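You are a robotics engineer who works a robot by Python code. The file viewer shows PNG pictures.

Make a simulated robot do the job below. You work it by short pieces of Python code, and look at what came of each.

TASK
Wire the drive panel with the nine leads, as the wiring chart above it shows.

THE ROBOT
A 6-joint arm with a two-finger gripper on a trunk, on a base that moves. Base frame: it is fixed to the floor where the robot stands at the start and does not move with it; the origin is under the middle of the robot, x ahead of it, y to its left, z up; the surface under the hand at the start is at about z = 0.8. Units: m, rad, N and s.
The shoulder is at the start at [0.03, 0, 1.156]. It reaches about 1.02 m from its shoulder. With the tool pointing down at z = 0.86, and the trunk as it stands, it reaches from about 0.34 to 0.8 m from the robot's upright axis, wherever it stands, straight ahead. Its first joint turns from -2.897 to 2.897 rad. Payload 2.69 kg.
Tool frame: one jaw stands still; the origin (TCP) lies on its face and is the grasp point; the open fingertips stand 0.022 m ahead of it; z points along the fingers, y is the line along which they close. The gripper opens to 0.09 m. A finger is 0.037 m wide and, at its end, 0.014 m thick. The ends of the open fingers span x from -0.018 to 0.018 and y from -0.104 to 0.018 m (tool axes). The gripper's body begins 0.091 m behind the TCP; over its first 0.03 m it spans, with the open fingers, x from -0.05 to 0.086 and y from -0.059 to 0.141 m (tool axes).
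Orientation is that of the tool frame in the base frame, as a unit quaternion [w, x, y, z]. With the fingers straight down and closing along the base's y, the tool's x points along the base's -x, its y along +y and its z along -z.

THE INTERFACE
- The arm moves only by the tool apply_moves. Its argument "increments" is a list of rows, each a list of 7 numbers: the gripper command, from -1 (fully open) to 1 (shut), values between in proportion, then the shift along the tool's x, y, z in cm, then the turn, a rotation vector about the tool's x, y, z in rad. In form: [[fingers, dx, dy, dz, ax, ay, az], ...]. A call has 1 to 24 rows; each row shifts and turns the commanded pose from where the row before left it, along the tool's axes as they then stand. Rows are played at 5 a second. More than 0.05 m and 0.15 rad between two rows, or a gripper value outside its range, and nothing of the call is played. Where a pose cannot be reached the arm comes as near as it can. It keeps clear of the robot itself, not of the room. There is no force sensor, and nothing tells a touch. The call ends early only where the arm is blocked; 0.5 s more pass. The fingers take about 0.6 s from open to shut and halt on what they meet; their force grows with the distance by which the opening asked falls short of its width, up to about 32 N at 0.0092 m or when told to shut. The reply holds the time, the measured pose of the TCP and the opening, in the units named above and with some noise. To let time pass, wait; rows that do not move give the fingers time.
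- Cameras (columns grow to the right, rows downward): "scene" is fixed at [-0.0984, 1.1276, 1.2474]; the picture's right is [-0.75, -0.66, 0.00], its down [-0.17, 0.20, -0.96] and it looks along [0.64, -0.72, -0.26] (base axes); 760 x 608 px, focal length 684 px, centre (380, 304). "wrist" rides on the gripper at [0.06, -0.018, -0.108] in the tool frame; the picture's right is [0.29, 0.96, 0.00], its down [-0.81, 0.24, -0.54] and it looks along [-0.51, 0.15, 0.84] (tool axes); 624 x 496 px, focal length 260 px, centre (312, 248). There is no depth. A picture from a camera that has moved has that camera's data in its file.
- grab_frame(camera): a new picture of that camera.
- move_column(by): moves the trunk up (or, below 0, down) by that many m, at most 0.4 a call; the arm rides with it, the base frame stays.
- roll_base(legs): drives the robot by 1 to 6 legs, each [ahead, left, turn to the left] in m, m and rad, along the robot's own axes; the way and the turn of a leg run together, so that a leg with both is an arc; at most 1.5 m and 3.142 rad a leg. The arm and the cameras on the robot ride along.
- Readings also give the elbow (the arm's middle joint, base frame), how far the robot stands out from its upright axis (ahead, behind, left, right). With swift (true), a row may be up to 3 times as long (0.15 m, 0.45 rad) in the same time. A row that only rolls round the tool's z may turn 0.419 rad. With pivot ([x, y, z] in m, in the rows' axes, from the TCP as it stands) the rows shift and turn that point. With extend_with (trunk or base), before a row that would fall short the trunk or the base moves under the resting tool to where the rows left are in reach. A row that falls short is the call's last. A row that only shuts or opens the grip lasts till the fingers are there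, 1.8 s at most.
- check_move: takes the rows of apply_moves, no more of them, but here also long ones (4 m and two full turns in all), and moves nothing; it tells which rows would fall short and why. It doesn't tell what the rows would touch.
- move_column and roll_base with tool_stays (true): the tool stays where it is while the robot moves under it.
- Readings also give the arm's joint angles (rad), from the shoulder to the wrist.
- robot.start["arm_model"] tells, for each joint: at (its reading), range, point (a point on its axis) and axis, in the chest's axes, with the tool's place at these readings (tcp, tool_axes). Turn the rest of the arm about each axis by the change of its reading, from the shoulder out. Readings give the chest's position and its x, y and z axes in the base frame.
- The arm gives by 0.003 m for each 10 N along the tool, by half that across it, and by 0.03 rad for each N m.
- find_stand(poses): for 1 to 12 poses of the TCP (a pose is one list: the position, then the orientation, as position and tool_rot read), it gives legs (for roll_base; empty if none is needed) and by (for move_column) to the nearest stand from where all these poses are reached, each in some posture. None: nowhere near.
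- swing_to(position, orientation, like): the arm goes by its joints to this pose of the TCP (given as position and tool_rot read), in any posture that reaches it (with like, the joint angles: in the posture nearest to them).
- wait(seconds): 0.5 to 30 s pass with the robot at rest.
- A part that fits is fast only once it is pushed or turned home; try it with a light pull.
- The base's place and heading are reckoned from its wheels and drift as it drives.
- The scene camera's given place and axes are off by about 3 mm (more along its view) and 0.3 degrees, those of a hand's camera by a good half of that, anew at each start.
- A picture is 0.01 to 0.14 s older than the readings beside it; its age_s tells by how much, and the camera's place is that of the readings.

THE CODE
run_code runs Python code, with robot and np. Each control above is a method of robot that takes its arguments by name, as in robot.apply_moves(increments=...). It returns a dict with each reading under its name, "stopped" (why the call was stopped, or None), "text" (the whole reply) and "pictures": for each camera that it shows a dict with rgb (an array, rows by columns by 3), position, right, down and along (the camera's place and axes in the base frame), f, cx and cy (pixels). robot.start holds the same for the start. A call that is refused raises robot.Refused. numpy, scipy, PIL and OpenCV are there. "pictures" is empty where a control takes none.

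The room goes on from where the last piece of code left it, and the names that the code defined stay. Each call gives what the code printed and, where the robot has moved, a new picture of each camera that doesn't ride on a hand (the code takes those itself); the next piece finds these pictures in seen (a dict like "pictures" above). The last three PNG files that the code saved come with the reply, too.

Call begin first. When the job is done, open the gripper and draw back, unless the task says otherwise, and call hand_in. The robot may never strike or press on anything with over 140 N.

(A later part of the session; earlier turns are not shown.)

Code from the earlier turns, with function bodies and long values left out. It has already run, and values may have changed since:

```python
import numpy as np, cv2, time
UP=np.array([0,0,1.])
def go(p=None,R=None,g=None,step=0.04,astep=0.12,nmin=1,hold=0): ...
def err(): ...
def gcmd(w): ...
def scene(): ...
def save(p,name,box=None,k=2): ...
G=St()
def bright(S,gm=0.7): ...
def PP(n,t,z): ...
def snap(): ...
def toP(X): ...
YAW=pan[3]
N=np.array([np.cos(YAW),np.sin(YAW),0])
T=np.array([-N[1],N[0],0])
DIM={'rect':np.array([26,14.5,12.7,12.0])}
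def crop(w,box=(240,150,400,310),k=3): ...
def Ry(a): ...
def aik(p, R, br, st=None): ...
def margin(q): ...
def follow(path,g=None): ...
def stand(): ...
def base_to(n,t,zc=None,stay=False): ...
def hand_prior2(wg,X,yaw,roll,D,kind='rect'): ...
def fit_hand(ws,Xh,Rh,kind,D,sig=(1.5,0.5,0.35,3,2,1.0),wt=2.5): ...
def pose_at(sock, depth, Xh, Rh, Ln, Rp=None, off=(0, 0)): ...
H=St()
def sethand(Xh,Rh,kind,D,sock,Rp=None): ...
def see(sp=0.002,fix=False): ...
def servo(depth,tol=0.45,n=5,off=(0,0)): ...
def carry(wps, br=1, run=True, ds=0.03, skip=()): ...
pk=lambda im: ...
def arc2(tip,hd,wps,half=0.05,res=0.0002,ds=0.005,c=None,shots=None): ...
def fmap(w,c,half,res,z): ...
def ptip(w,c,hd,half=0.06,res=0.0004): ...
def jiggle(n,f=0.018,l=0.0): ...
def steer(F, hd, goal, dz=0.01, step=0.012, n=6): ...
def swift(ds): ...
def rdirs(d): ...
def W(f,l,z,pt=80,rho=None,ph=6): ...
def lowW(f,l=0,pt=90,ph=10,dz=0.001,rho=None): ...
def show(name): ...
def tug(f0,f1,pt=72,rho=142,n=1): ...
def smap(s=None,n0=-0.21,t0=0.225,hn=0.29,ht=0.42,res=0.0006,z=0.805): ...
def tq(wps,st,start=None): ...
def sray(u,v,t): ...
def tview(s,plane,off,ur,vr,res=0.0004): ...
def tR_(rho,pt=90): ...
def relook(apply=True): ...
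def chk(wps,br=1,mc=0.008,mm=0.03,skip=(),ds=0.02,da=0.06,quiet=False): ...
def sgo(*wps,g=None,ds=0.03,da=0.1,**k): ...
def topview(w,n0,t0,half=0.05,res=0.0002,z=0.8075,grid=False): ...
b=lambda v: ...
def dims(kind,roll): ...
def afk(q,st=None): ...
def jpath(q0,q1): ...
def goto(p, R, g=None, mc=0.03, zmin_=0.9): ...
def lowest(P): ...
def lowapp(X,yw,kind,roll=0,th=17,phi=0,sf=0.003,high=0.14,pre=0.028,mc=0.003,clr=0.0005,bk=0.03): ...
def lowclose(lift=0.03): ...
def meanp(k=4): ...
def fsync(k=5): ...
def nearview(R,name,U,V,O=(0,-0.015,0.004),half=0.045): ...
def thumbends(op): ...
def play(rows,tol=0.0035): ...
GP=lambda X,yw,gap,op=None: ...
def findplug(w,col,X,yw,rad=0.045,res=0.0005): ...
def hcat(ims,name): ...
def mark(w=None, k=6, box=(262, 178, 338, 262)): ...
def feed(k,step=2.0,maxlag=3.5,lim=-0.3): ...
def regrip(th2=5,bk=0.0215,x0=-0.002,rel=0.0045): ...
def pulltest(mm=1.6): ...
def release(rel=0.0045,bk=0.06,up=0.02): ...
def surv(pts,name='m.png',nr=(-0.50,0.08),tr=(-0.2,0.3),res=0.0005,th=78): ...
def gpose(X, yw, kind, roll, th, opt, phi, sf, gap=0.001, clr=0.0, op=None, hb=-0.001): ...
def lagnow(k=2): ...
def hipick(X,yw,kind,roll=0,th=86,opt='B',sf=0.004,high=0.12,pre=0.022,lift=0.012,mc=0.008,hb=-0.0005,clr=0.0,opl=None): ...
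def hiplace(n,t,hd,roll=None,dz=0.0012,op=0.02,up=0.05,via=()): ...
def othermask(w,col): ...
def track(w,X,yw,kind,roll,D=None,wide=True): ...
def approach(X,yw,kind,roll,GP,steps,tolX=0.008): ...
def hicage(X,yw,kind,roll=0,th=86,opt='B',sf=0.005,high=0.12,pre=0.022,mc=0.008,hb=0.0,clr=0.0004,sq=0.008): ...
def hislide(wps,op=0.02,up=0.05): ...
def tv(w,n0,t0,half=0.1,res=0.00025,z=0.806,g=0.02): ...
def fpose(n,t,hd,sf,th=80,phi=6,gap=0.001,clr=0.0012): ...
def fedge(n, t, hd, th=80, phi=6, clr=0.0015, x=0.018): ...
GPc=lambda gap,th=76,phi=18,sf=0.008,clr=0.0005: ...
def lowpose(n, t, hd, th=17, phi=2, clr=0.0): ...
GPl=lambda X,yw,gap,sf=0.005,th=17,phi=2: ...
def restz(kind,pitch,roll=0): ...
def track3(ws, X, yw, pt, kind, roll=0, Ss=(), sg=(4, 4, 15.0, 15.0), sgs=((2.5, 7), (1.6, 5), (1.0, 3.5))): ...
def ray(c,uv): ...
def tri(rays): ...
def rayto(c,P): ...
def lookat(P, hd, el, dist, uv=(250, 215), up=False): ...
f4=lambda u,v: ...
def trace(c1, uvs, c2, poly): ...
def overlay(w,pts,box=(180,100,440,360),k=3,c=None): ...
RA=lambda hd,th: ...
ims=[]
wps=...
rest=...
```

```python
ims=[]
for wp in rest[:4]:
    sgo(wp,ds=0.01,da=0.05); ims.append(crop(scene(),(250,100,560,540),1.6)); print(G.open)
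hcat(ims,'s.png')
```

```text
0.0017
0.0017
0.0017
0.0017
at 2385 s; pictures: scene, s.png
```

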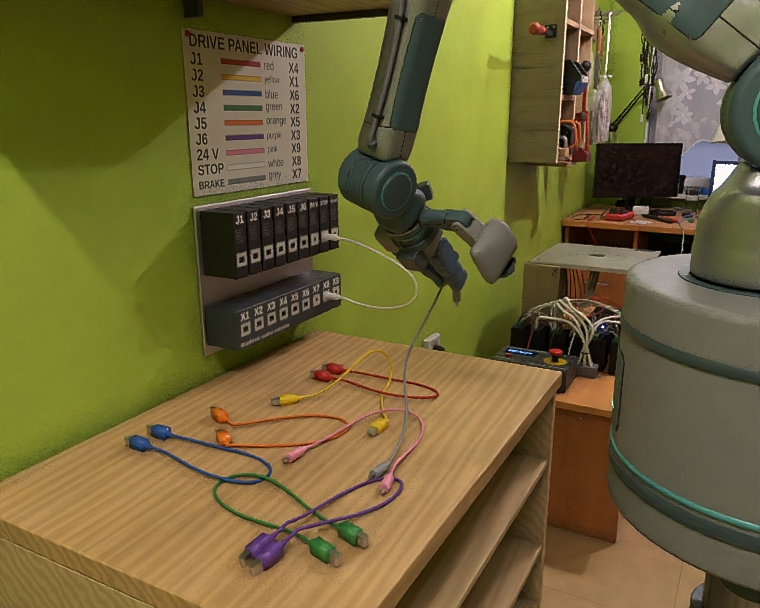

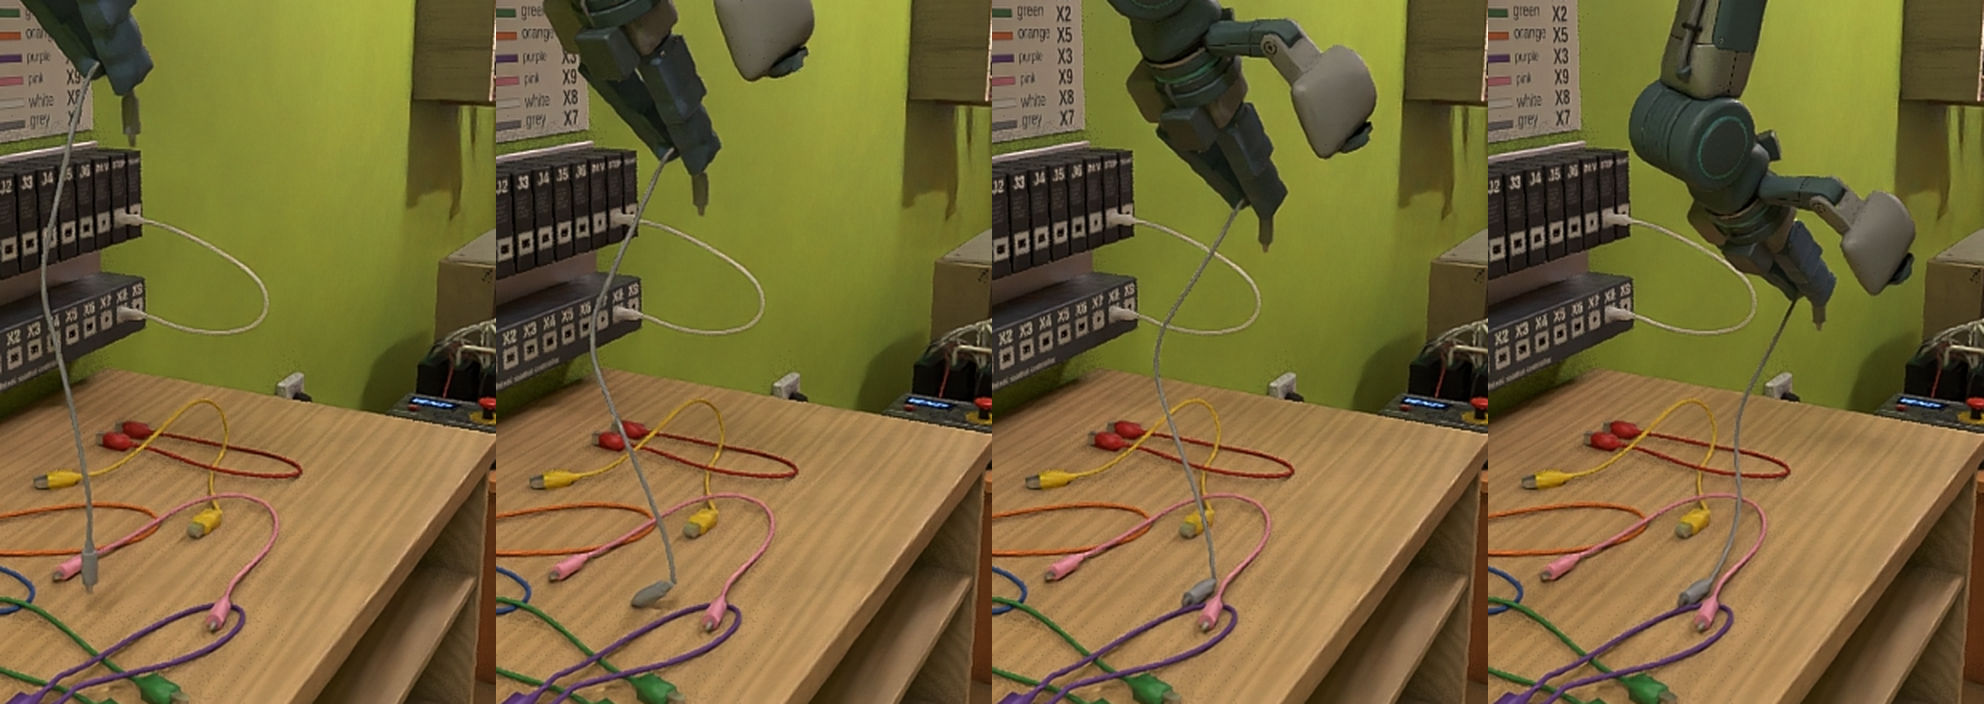

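```python
ims=[]
for wp in [(PP(-0.35,-0.02,0.93),RA(265,35)),(PP(-0.355,-0.07,0.875),RA(268,30)),(PP(-0.355,-0.068,0.855),RA(268,30)),(PP(-0.355,-0.052,0.838),RA(268,30))]:
    sgo(wp,ds=0.008,da=0.05,skip=('finger',)); w=snap(); ims.append(crop(bright(w),(200,100,420,340),2.2)); print(G.open)
hcat(ims,'w.png')
```

```text
0.0017
0.0017
0.0017
0.0017
at 2399 s; pictures: scene, w.png
```

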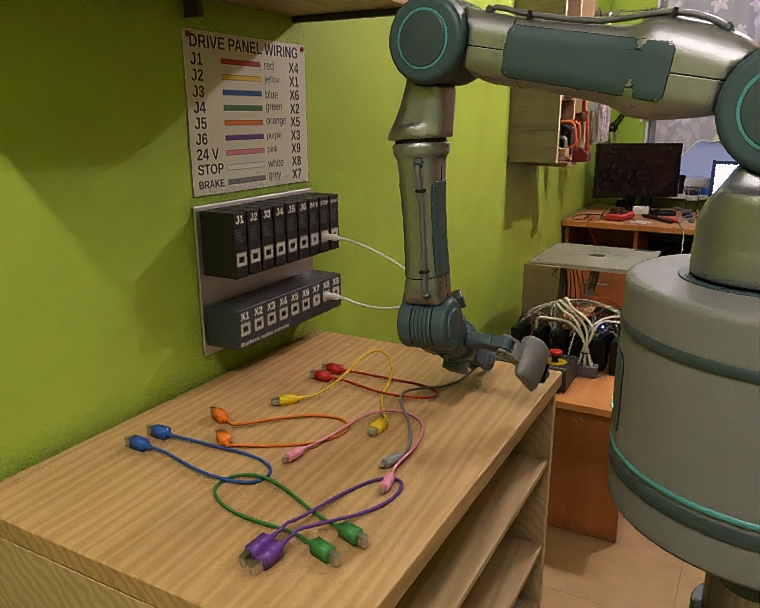

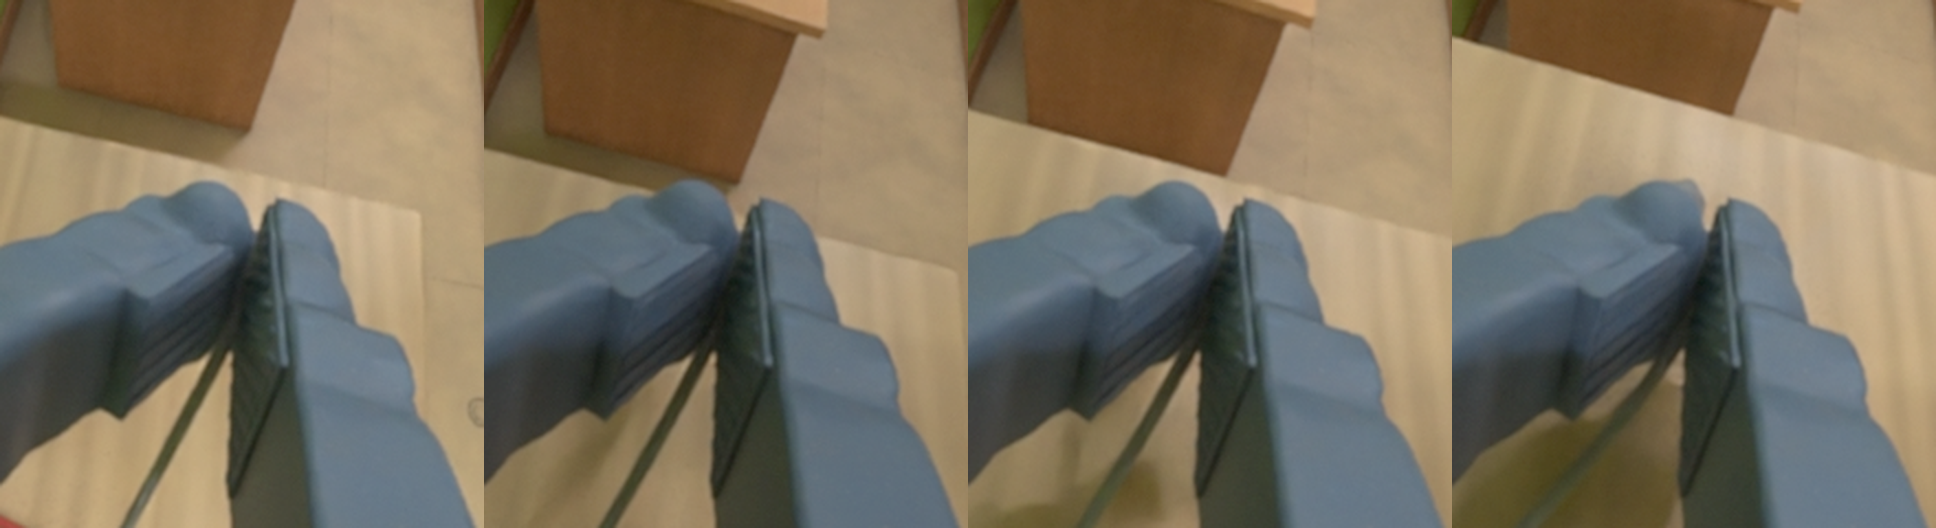

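```python
go(PP(-0.355,-0.046,0.828),RA(268,27),step=0.004); w0=snap(); go(g=gcmd(0.008),hold=4); w1=snap(); go(g=gcmd(0.022),hold=4); w2=snap(); print(err())
hcat([crop(bright(w_),(200,100,420,340),3) for w_ in (w0,w1,w2)],'w.png')
```

```text
meas-cmd mm [ 2.7 -1.2  1.9] mrad [-6.  -3.2  5.7]
at 2403 s; pictures: scene, w.png
```

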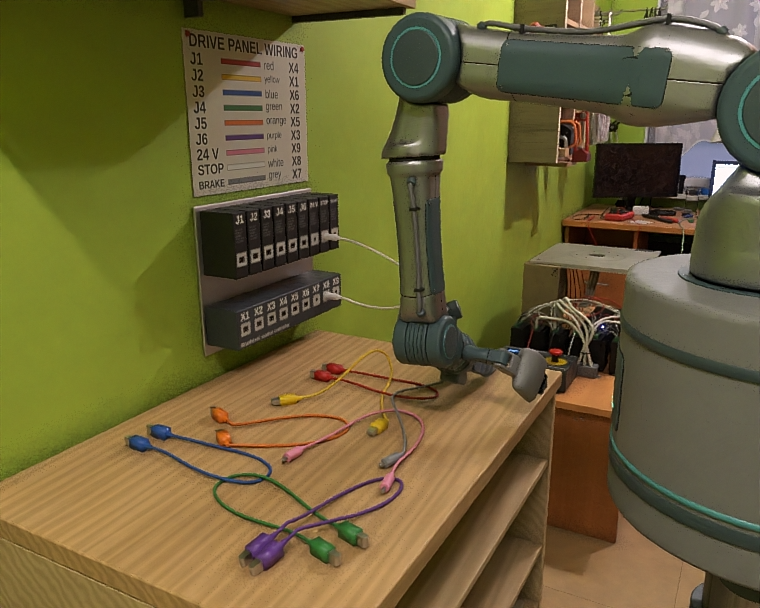

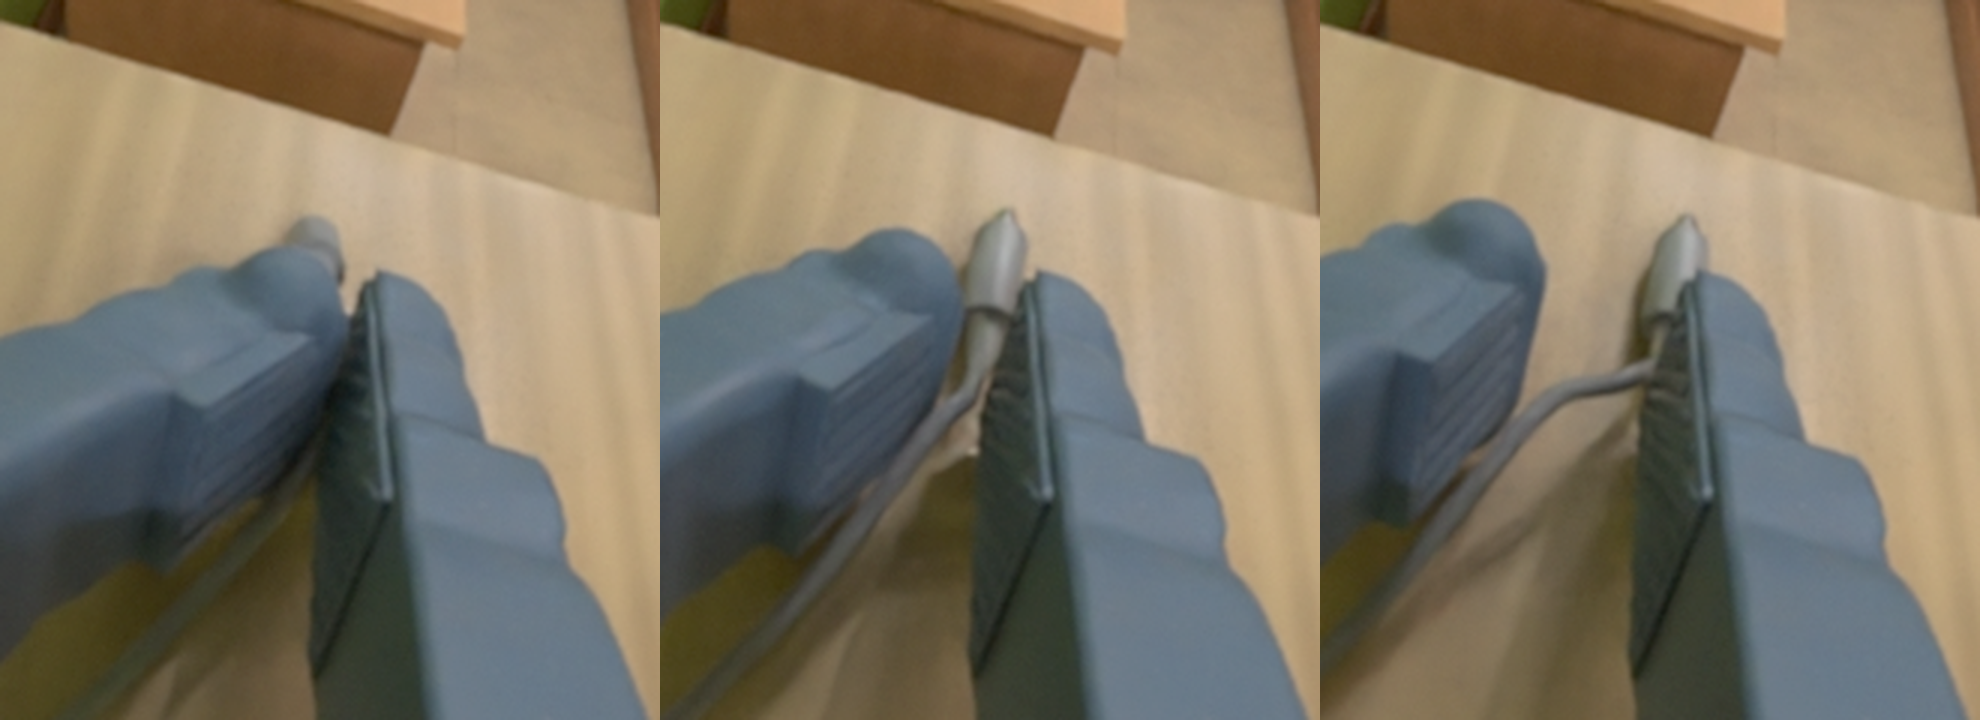

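```python
go(G.cp-N*0.012,g=gcmd(0.034),step=0.004); p,R=lowpose(-0.369,-0.066,268); go(p+UP*0.006,R,step=0.004,astep=0.04,hold=3); w1=snap()
X_,y_=findplug(w1,'grey',PP(-0.358,-0.10,0.8075),YAW+np.radians(268)); print(toP(X_),np.degrees(y_-YAW)); X_,y_,im,rms=track(w1,X_,y_,'round',0); print(toP(X_),np.degrees(y_-YAW),rms)
hcat([crop(bright(w1),(160,100,480,380),2.5),tv(w1,-0.355,-0.07,0.07,0.0002),im],'w.png')
```

```text
[-0.3497 -0.0827  0.8075] 245.9280875996996
[-0.3653 -0.0941  0.8075] 236.59967999562554 0.3203794133274682
at 2405 s; pictures: scene, w.png
```

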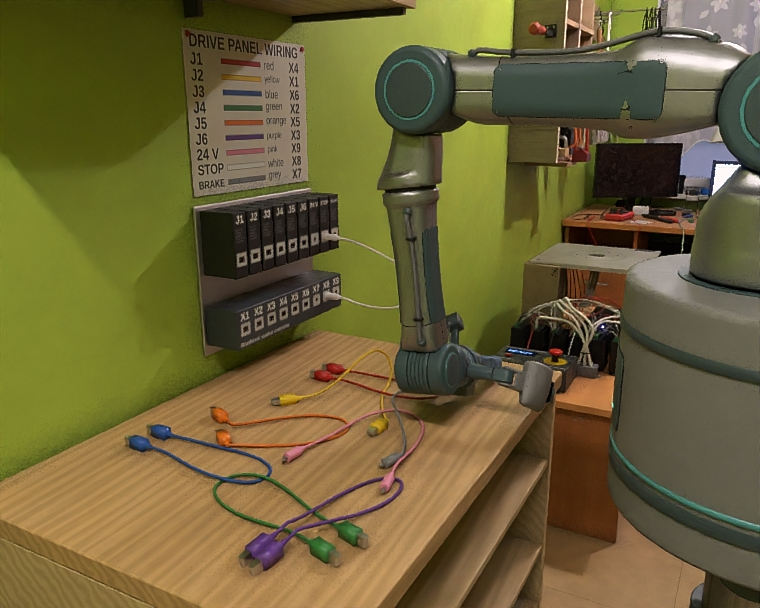

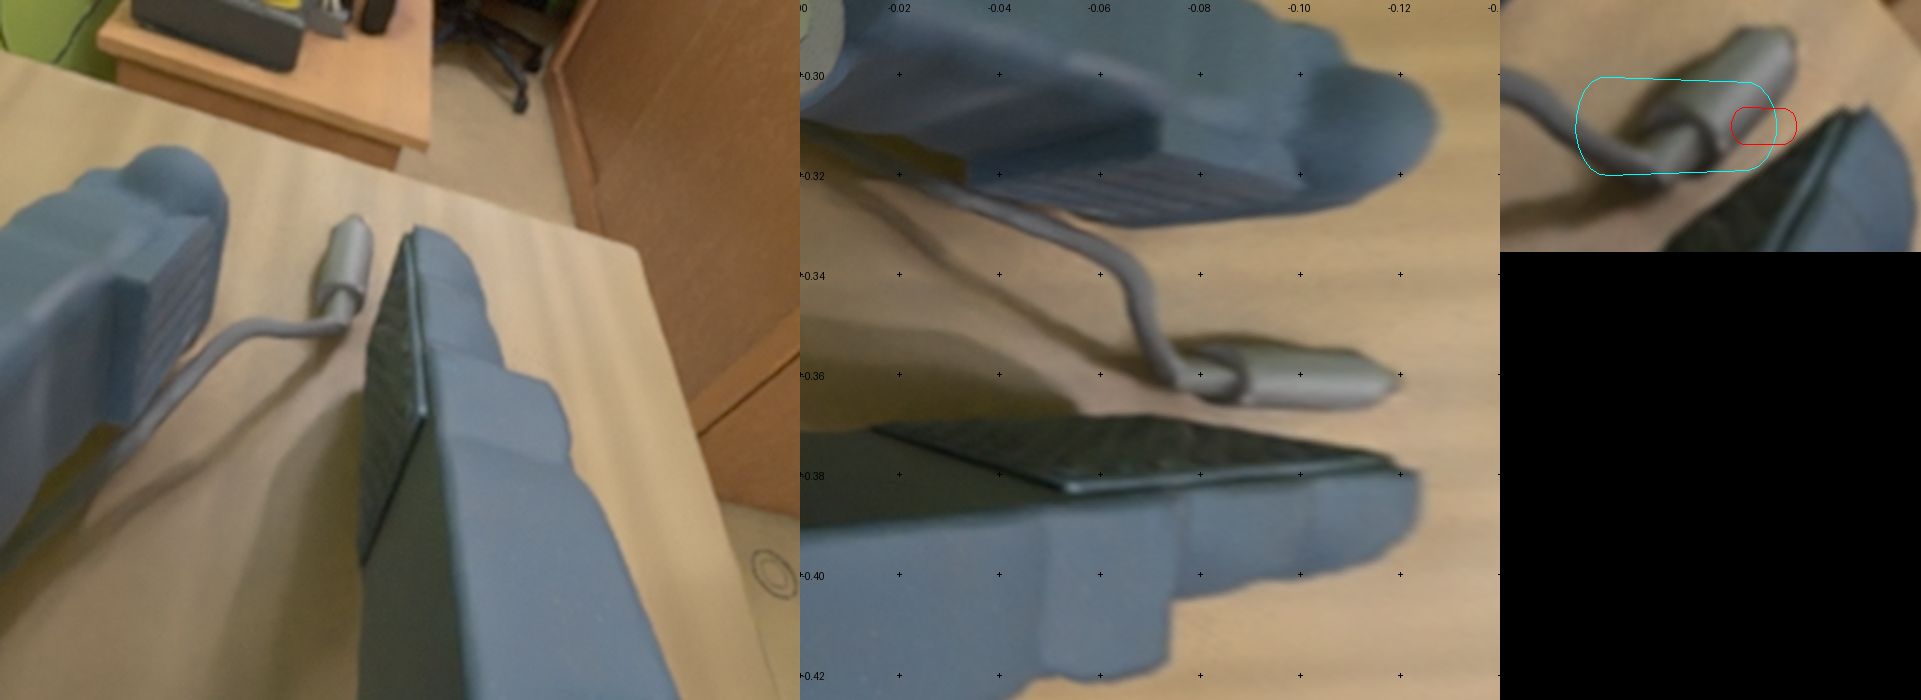

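```python
X_,y_,im0,rms=track(w1,PP(-0.3605,-0.110,0.8075),YAW+np.radians(267),'round',0,wide=False); print(toP(X_),np.degrees(y_-YAW),rms)
lg=lagnow(3); print(lg*1000)
p,R=GPl(X_,y_,0.004,0.004); path=chk([(p+UP*0.004-lg,R)],skip=('finger','thumb'),mc=-0.002,ds=0.005,da=0.04); follow(path,gcmd(0.028)); go(hold=2); w1=snap(); print(err())
X2,y2,im,rms=track(w1,X_,y_,'round',0,wide=False); print(toP(X2),np.degrees(y2-YAW),rms)
hcat([crop(bright(w1),(200,130,420,340),3.3),tv(w1,-0.355,-0.09,0.05,0.00015)],'w.png'); hcat([im0,im],'f.png')
```

```text
[-0.3613 -0.1074  0.8075] 267.28373746376775 0.19155321150676888
[2.4632 0.4826 1.4897]
margin 0.64 (0.0033, 'block/table')
meas-cmd mm [ 3.6 -0.8  0.5] mrad [-1.9 -1.2  1.8]
[-0.3621 -0.1105  0.8075] 272.66578337808664 0.18374953799994911
at 2409 s; pictures: scene, w.png, f.png
```

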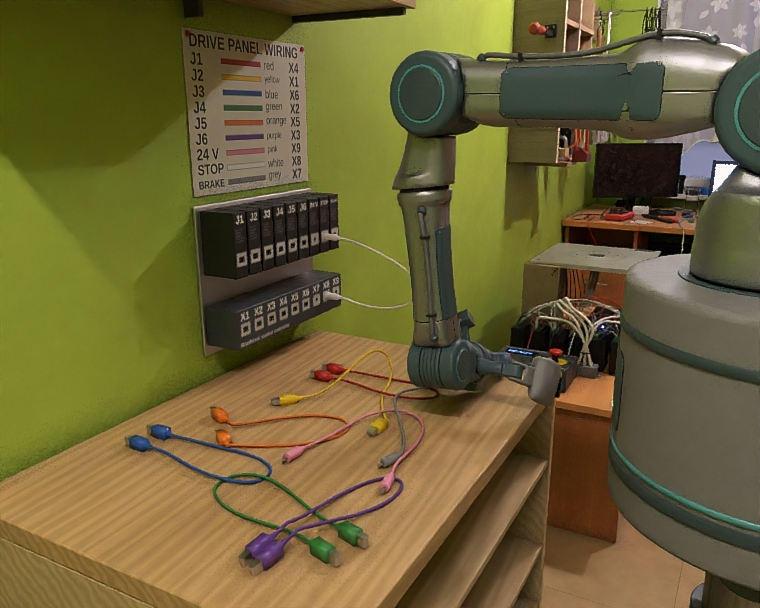

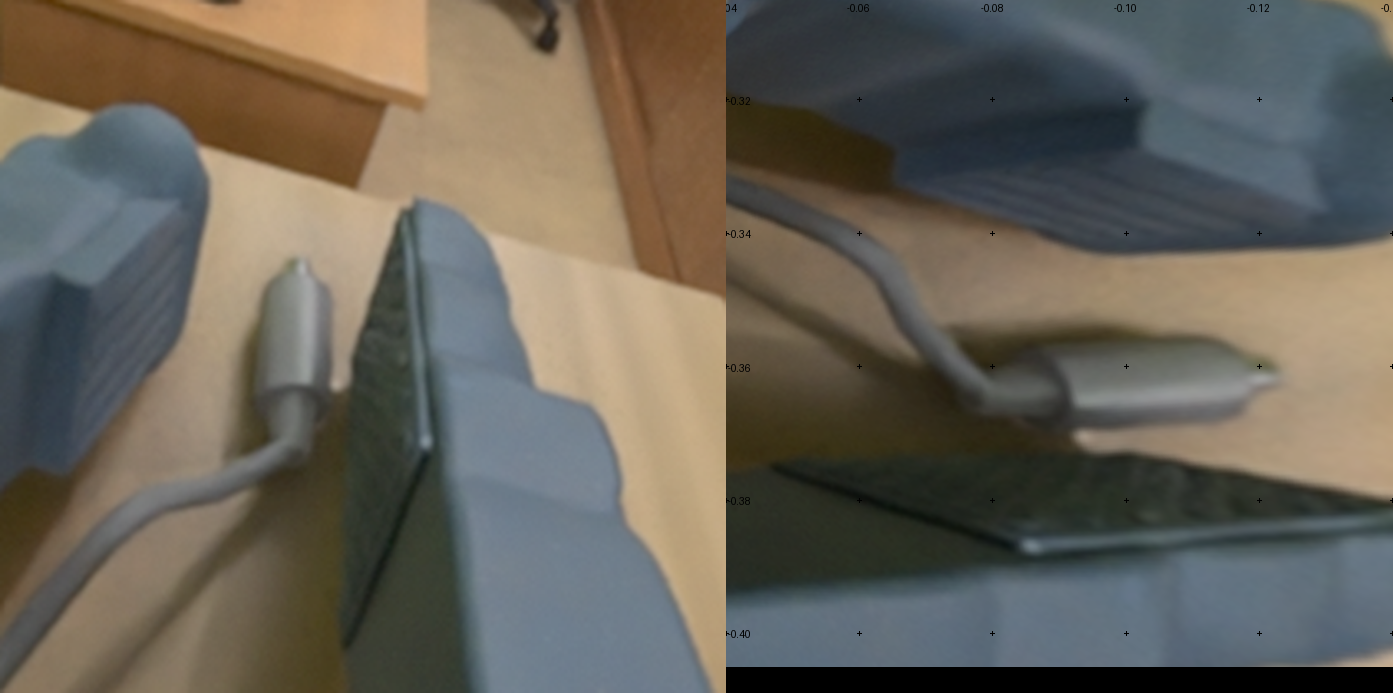

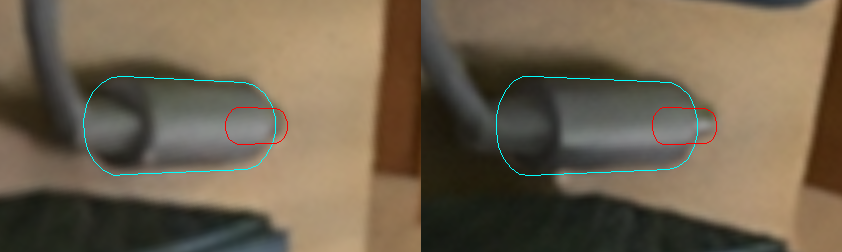

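```python
def lowgrip(X,yw,kind,roll=0,sf=0.004,th=17,phi=2,dz=0.0012,op0=None):
    Wd,Hh=dims(kind,roll); p,R,_=gpose(X,yw,kind,roll,th,'A',phi,sf,0.001,0.0); lg=lagnow(2)
    go(p+UP*0.002-lg,R,g=gcmd(Wd+0.007),step=0.004,astep=0.04); lg=lagnow(3)
    go(p-lg-UP*dz,g=gcmd(Wd+0.005),step=0.002); m,o=meanp(3); print('lag',(lg*1000).round(1),'at',((m-p)*1000).round(1)); w0=snap(); ops=[]
    for op in (Wd+0.001,Wd-0.0025): go(g=gcmd(op),hold=2); ops.append(G.open)
    go(g=1,hold=3); ops.append(G.open); wg=snap(); print(ops); H.w0=w0; H.wg=wg; H.Wd=Wd
    D=DIM[kind]; H.X0,H.R0=hand_prior2(w0,X,yw,roll,D,kind); H.X,H.R,H.kind,H.D=H.X0,H.R0,kind,D
    hcat([crop(bright(w_),(240,160,360,290),5) for w_ in (w0,wg)],'w.png')
X_,y_=X2,y2; lowgrip(X_,y_,'round',th=16)
```

```text
lag [ 2.1 -0.7  1. ] at [-0.4  0.1 -0.5]
[0.0141, 0.012, 0.0112]
at 2416 s; pictures: scene, w.png
```

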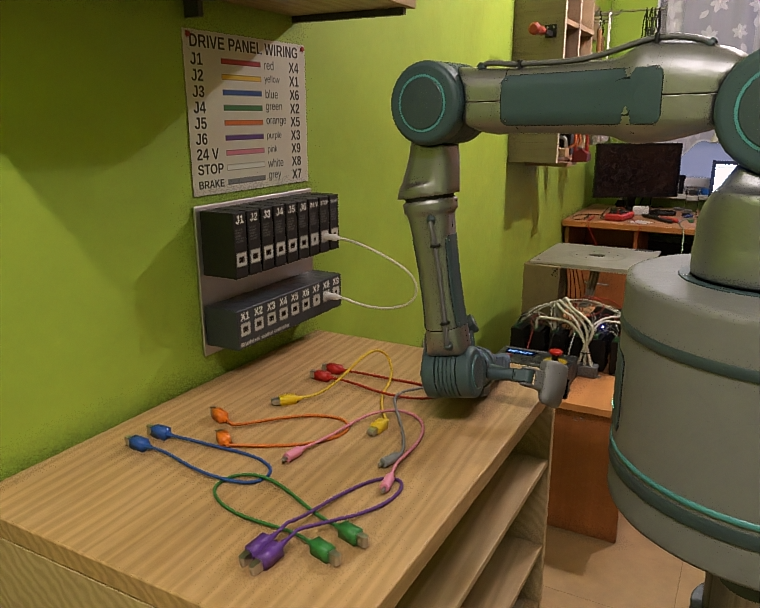

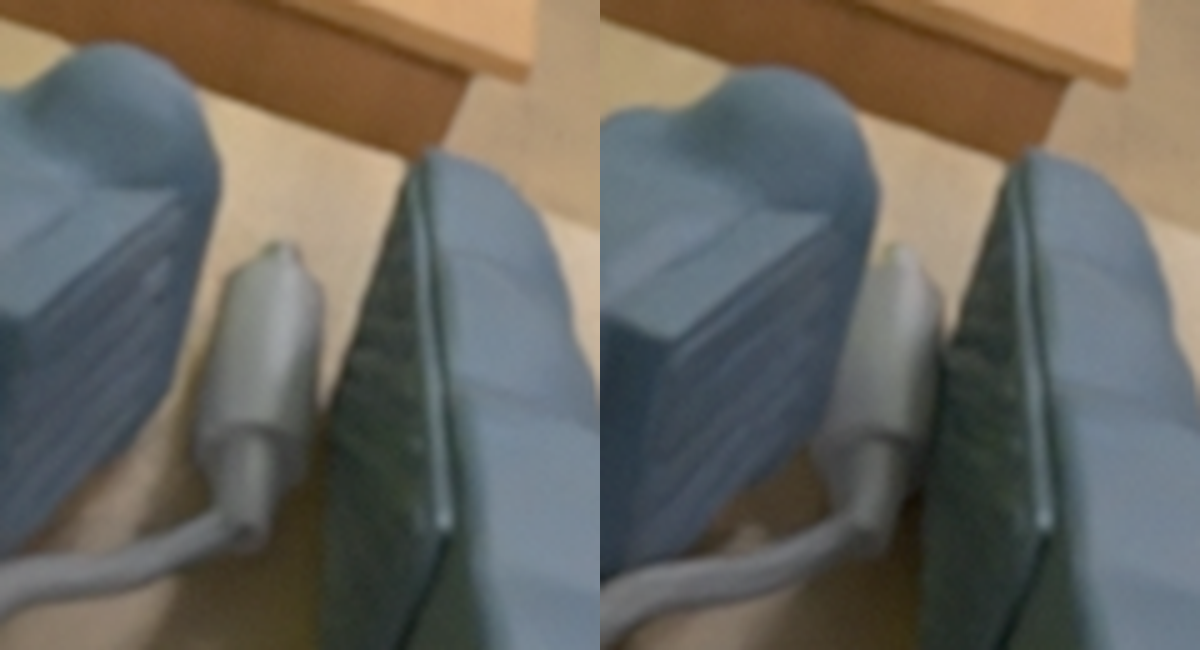

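```python
go(G.cp+UP*0.02,step=0.005); print(G.open); w1=snap()
Xh,Rh,x,im=fit_hand([H.wg,w1],H.X0,H.R0,'round',DIM['round'],sig=(1.5,0.5,0.7,3,2,1.2)); print(x.round(1),(Xh*1000).round(1),Rh[:,0]); H.X,H.R=Xh,Rh
wps=[(-0.362,-0.11,0.90,272,0,0),(-0.37,-0.12,1.02,250,0,-30),(-0.38,-0.13,1.05,180,0,-45),(-0.36,-0.13,1.05,100,0,-35),(-0.35,-0.17,1.0,40,0,-10)]
carry(wps,run=False,skip=('finger','thumb')); ims=[]
for wp in wps: carry([wp],skip=('finger','thumb'),ds=0.015); print(G.open); ims.append(crop(bright(snap()),(240,160,360,290),3))
hcat(ims,'w.png'); hcat(im,'f.png')
```

```text
0.0112
[ 0.3 -0.   0.2 -0.  -0.9 -0.3] [-7.2 -6.4 25.5] [ 0.2628 -0.0087  0.9648]
margin 0.46 (0.019, 'block/table')
margin 0.52 (0.019, 'block/table')
0.0112
margin 0.46 (0.0904, 'block/table')
0.0112
margin 0.51 (0.06, 'wrist/shelf')
0.0112
margin 0.50 (0.0596, 'wrist/shelf')
0.0112
margin 0.54 (0.1512, 'wrist/shelf')
0.0112
at 2434 s; pictures: scene, w.png, f.png
```

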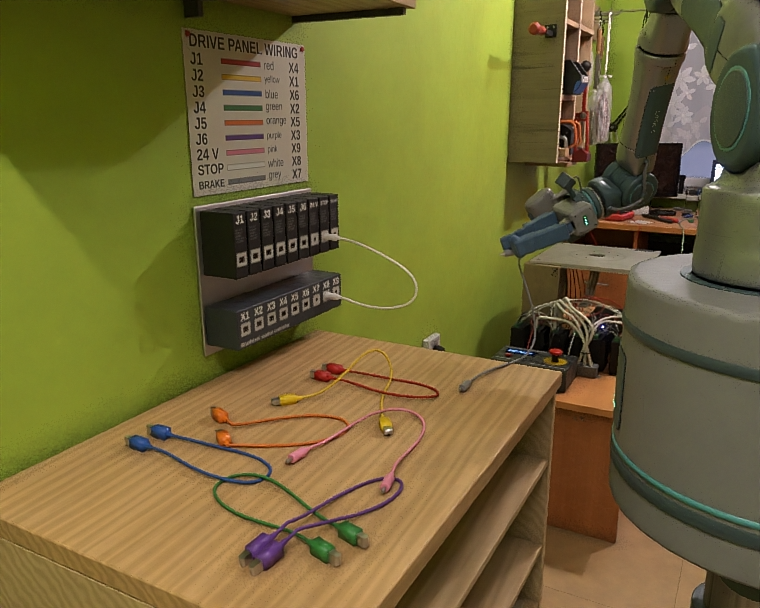

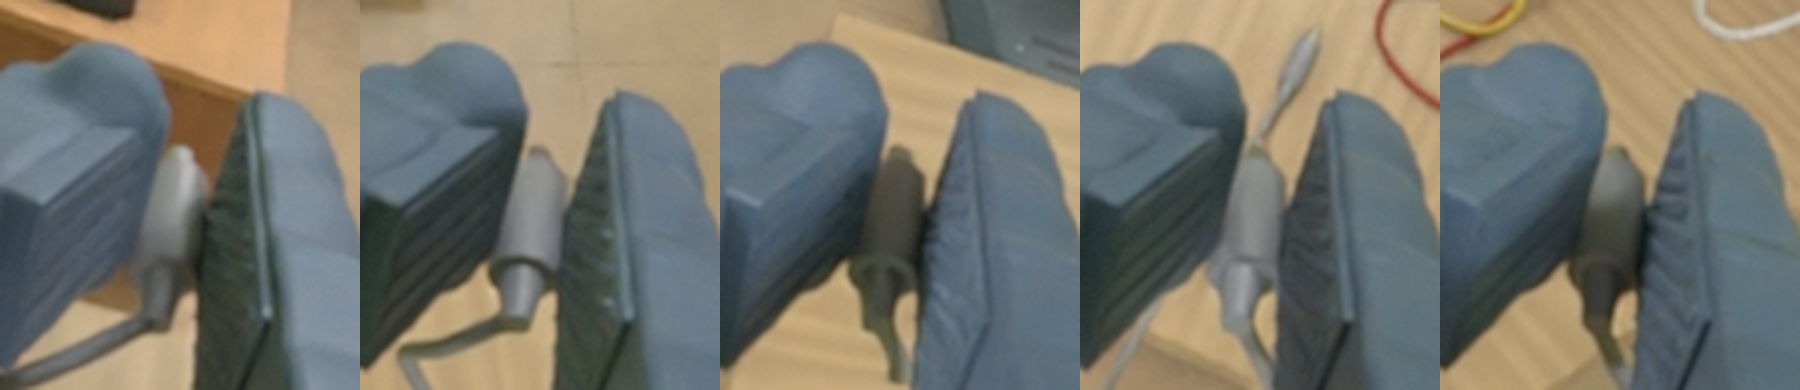

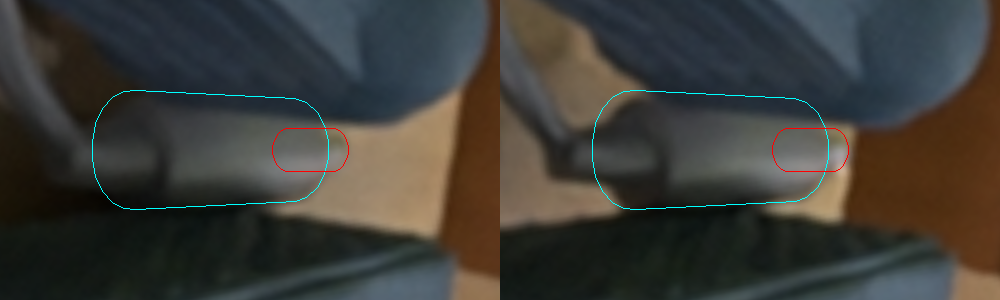

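```python
wps=[(-0.32,-0.11,0.98,15,0,0),(-0.26,-0.045,0.95,0,0,0),(-0.15,-0.03,0.925,0,0,0),(-0.06,-0.035,0.91,0,0,0)]
carry(wps,skip=('finger','thumb'),ds=0.015); w1=snap(); print(G.open)
Xh,Rh,x,im=fit_hand([w1],Xh,Rh,'round',DIM['round'],sig=(1.0,0.4,0.7,3,1.5,1.2)); print(x.round(1),(Xh*1000).round(1),Rh[:,0])
sethand(Xh,Rh,'round',DIM['round'],'X7'); H.col='grey'; print(see(0.004,True)); hcat([crop(bright(w1),(100,50,560,400),2)]+im,'w.png'); save(scene(),'s.png',(280,200,560,430),4)
```

```text
margin 0.21 (0.1003, 'block/table')
0.0117
[-0.1  0.   0.  -0.  -0.   0. ] [-7.2 -6.4 25.4] [ 0.2629 -0.0089  0.9648]
tip [-47.3  37.8  17. ] lag [3.5 0.9 0.9] rot [-4. -6.  7.] k 16 rms 0.05 open 0.0117
at 2441 s; pictures: scene, w.png, s.png
```

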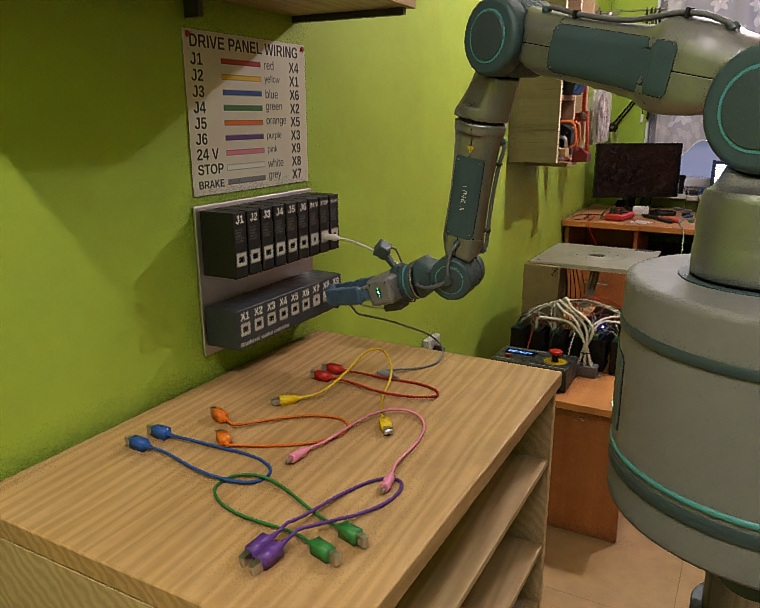

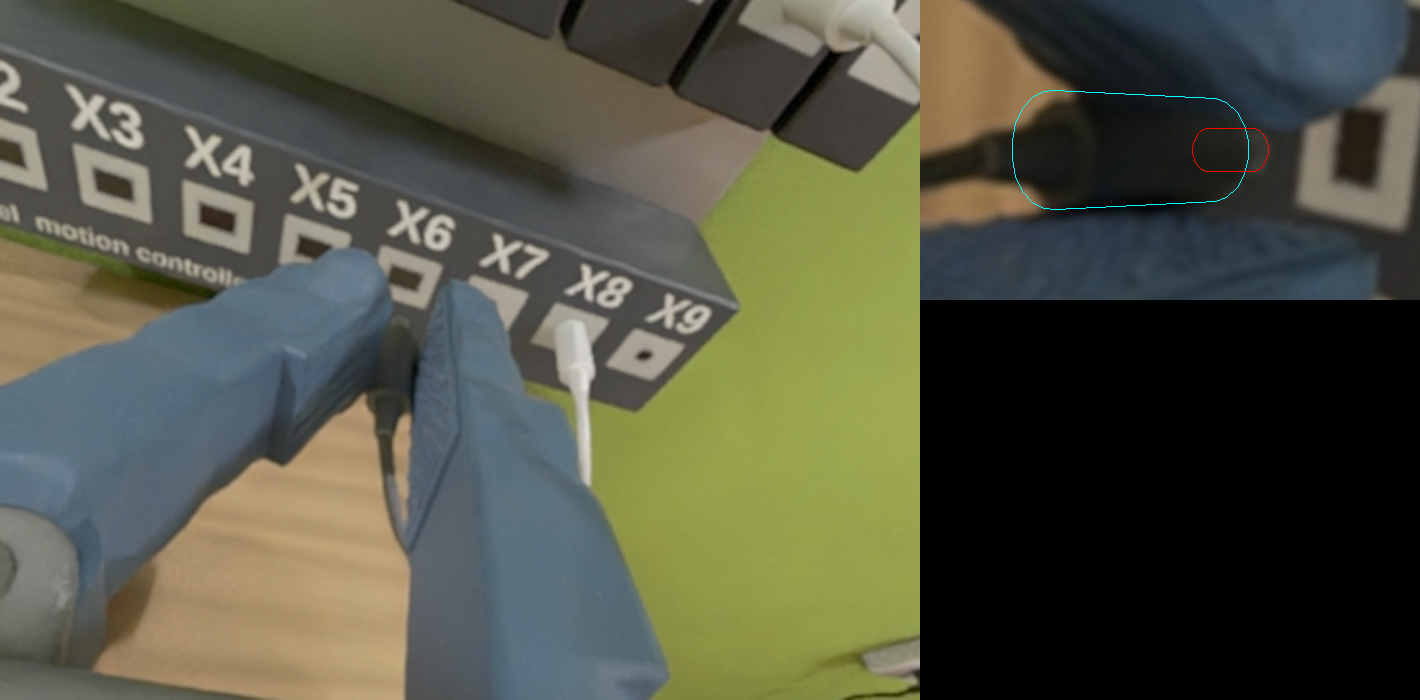

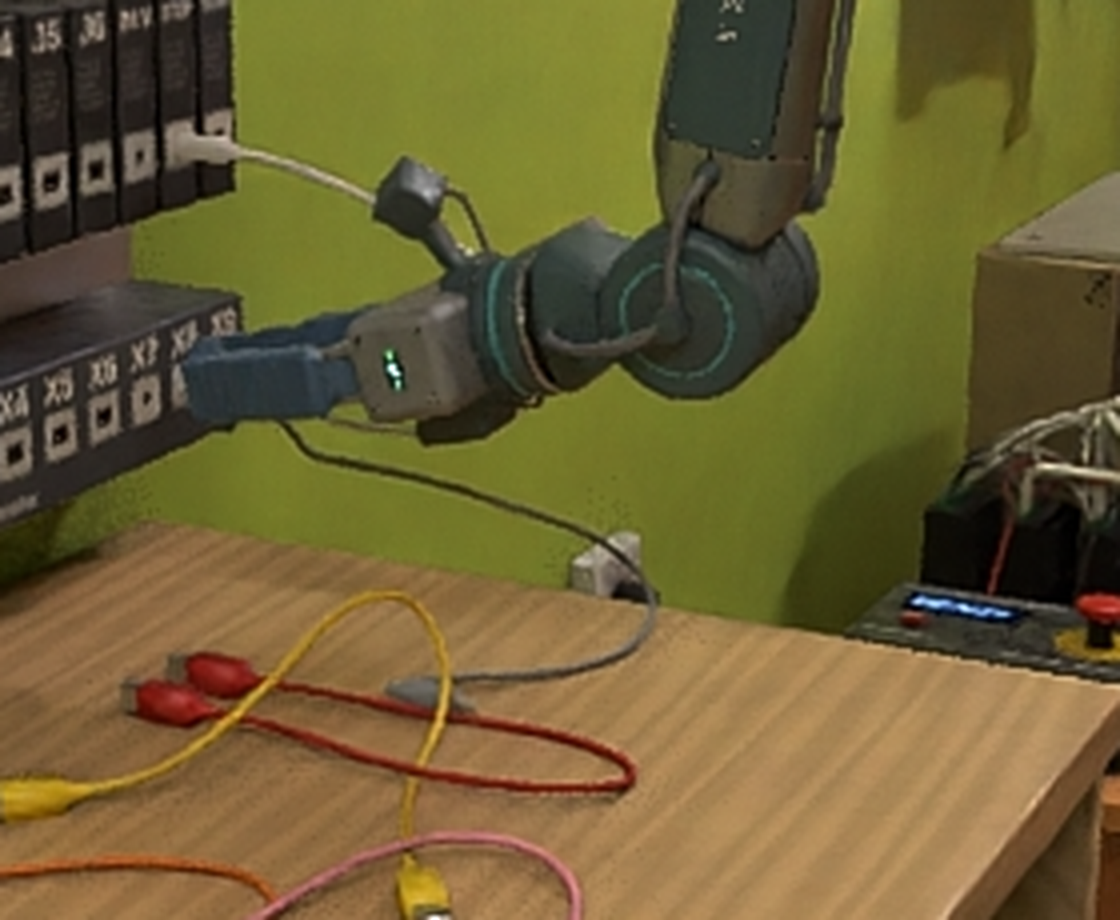

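```python
def align(sock,pre=-0.02):
    p,R=pose_at(sock,pre,H.X,H.R,H.D[3],H.Rp); lg=(N*H.lag[0]+T*H.lag[1]+UP*H.lag[2])/1000
    sgo((p-lg,R),skip=('finger','thumb'),ds=0.008); print(see(0.004,True)); ims=[mark(k=4)]
    servo(-8,tol=0.8); ims.append(mark(k=4)); servo(-3.5); ims.append(mark(k=4)); hcat(ims,'w.png')
align('X7'); save(scene(),'s.png',(280,200,560,430),4)
```

```text
tip [-19.9  -0.4  -0.1] lag [3.6 0.2 0.6] rot [-4. -5.  7.] k 12 rms 0.07 open 0.0117
2 tip [-8.   0.3 -0.3] lag [ 3.8  0.6 -0.2] rot [-3. -5.  7.] k 9 rms 0.06 open 0.0117
1 tip [-4.   0.2  0.4] lag [4.2 0.7 0.1] rot [-3. -6.  8.] k 7 rms 0.09 open 0.0117
at 2446 s; pictures: scene, w.png, s.png
```

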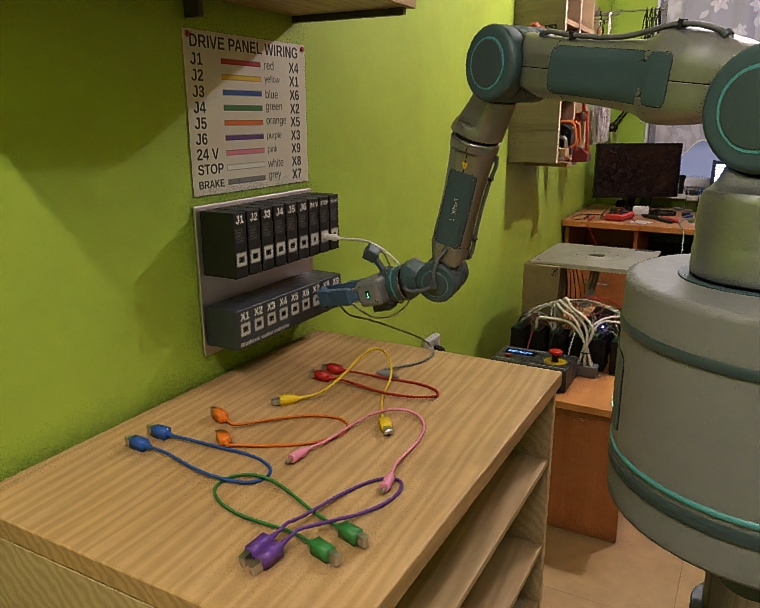

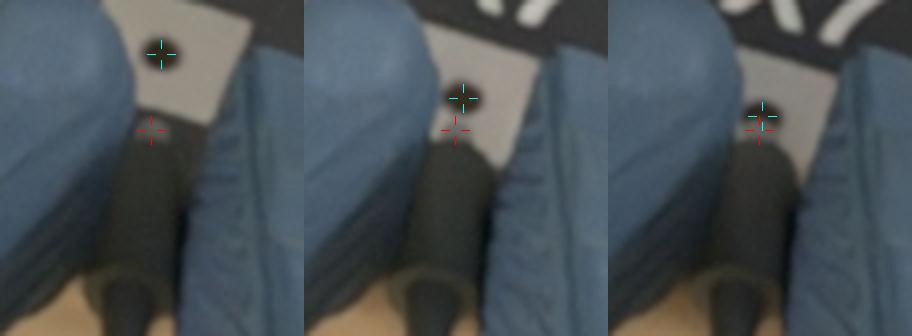

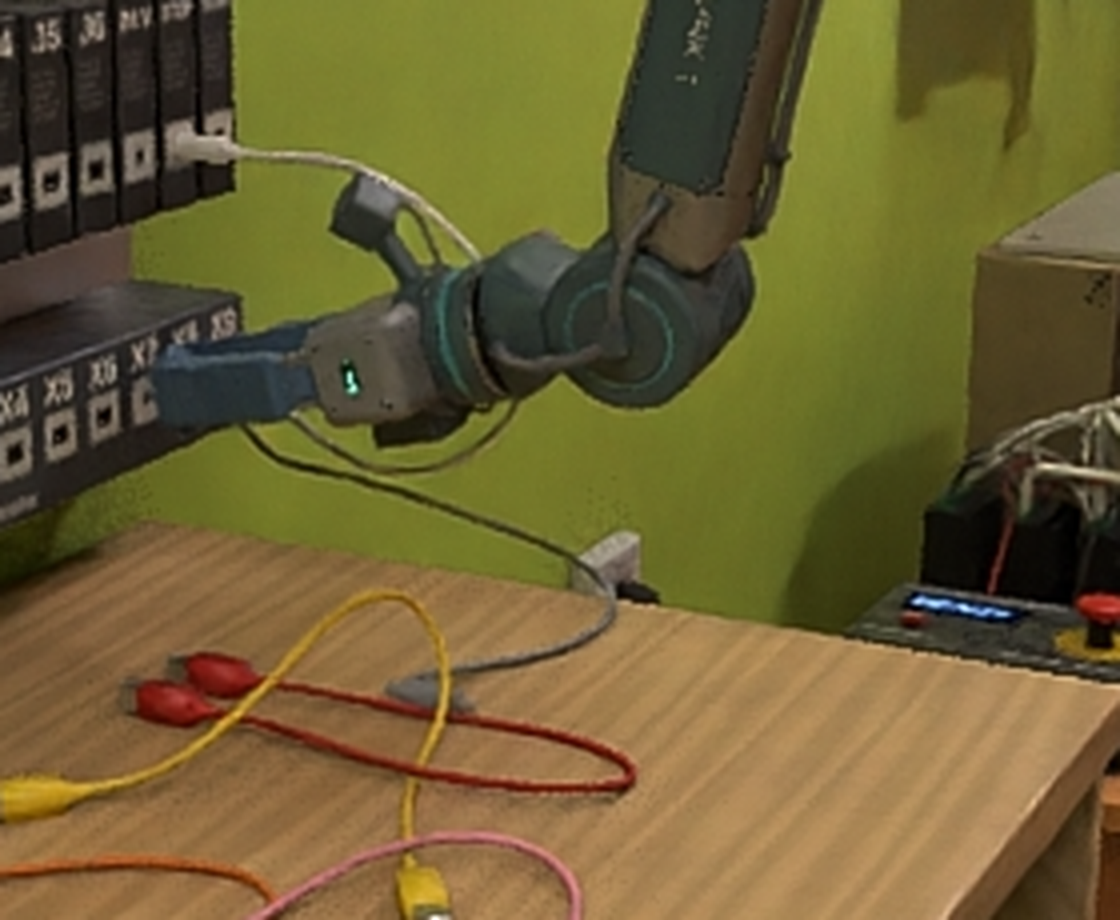

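```python
G.push=True; H.lag0=H.lag.copy(); ims=[]; feed(7,lim=0.0); hcat(ims,'w.png')
```

```text
tip [-2.5 -0.3  0.3] lag [3.8 0.3 0.2] rot [-4. -4.  7.] k 6 rms 0.08 open 0.0117 dlag [-0.4 -0.4  0. ] corner -8.7
tip [-0.4 -0.2  0.3] lag [3.8 0.3 0.1] rot [-3. -4. 10.] k 6 rms 0.08 open 0.0117 dlag [-0.3 -0.4 -0. ] corner -6.7
tip [ 0.6 -0.2  0.3] lag [2.8 0.2 0.1] rot [-2. -4. 10.] k 7 rms 0.09 open 0.0117 dlag [-1.3 -0.4 -0. ] corner -5.7
tip [ 1.8 -0.1  0.3] lag [2.1 0.6 0.3] rot [-7.  1.  4.] k 6 rms 0.08 open 0.0117 dlag [-2.1 -0.1  0.2] corner -4.4
tip [ 3.4 -0.1  0.3] lag [1.6 0.5 0.2] rot [-7. -1.  7.] k 5 rms 0.08 open 0.0112 dlag [-2.5 -0.2  0.1] corner -2.8
tip [ 4.1 -0.1  0.3] lag [0.3 0.5 0.2] rot [-7. -0.  7.] k 5 rms 0.08 open 0.0112 dlag [-3.8 -0.2  0.1] corner -2.1
at 2449 s; pictures: scene, w.png
```

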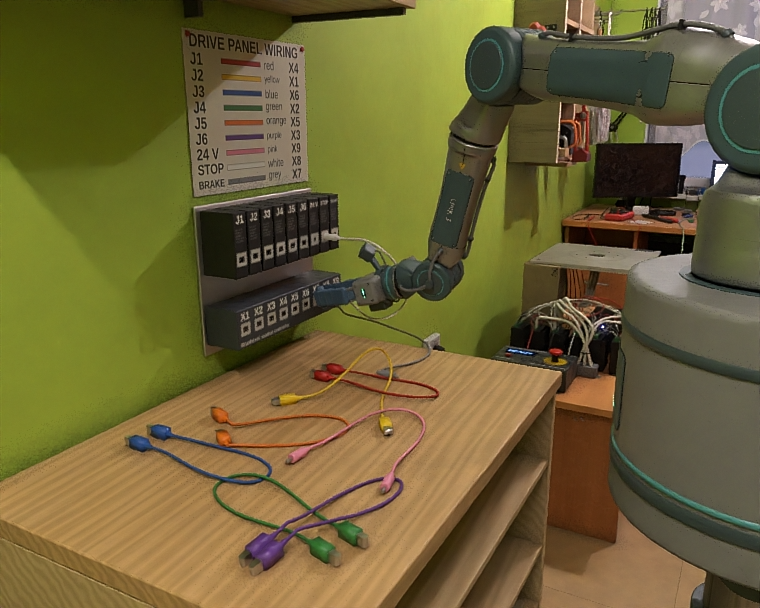

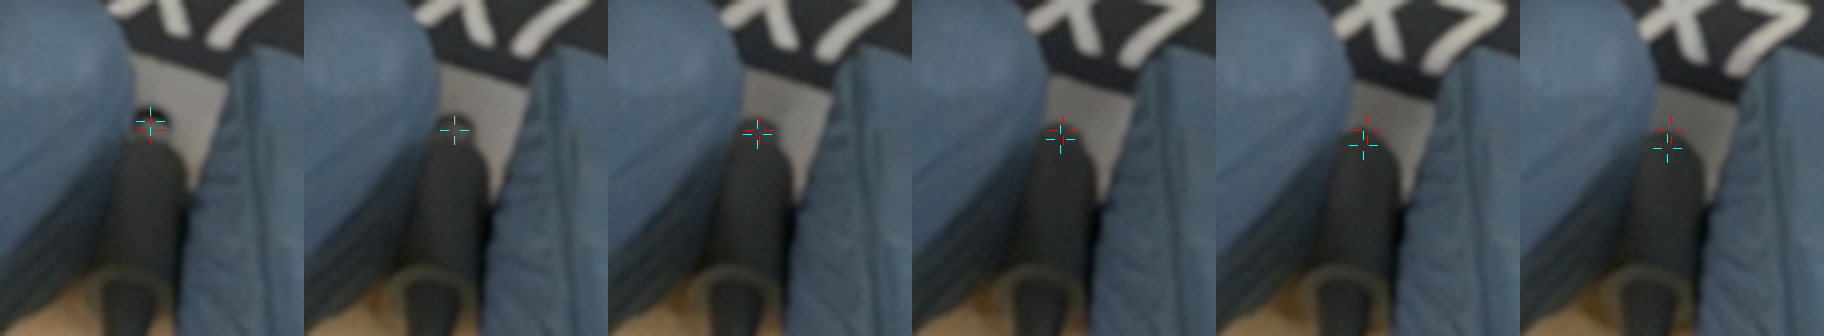

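```python
ims=[]; feed(3,1.3,maxlag=6.5,lim=-0.3); hcat(ims,'w.png')
```

```text
tip [ 4.6 -0.1  0.2] lag [-0.4  0.4  0.2] rot [-7. -0.  7.] k 5 rms 0.08 open 0.0112 dlag [-4.6 -0.2  0.1] corner -1.6
tip [ 7.  -0.1  0.2] lag [0.6 0.6 0.2] rot [-7. -2.  6.] k 5 rms 0.07 open 0.0112 dlag [-3.5 -0.1  0. ] corner 0.8
at 2450 s; pictures: scene, w.png
```

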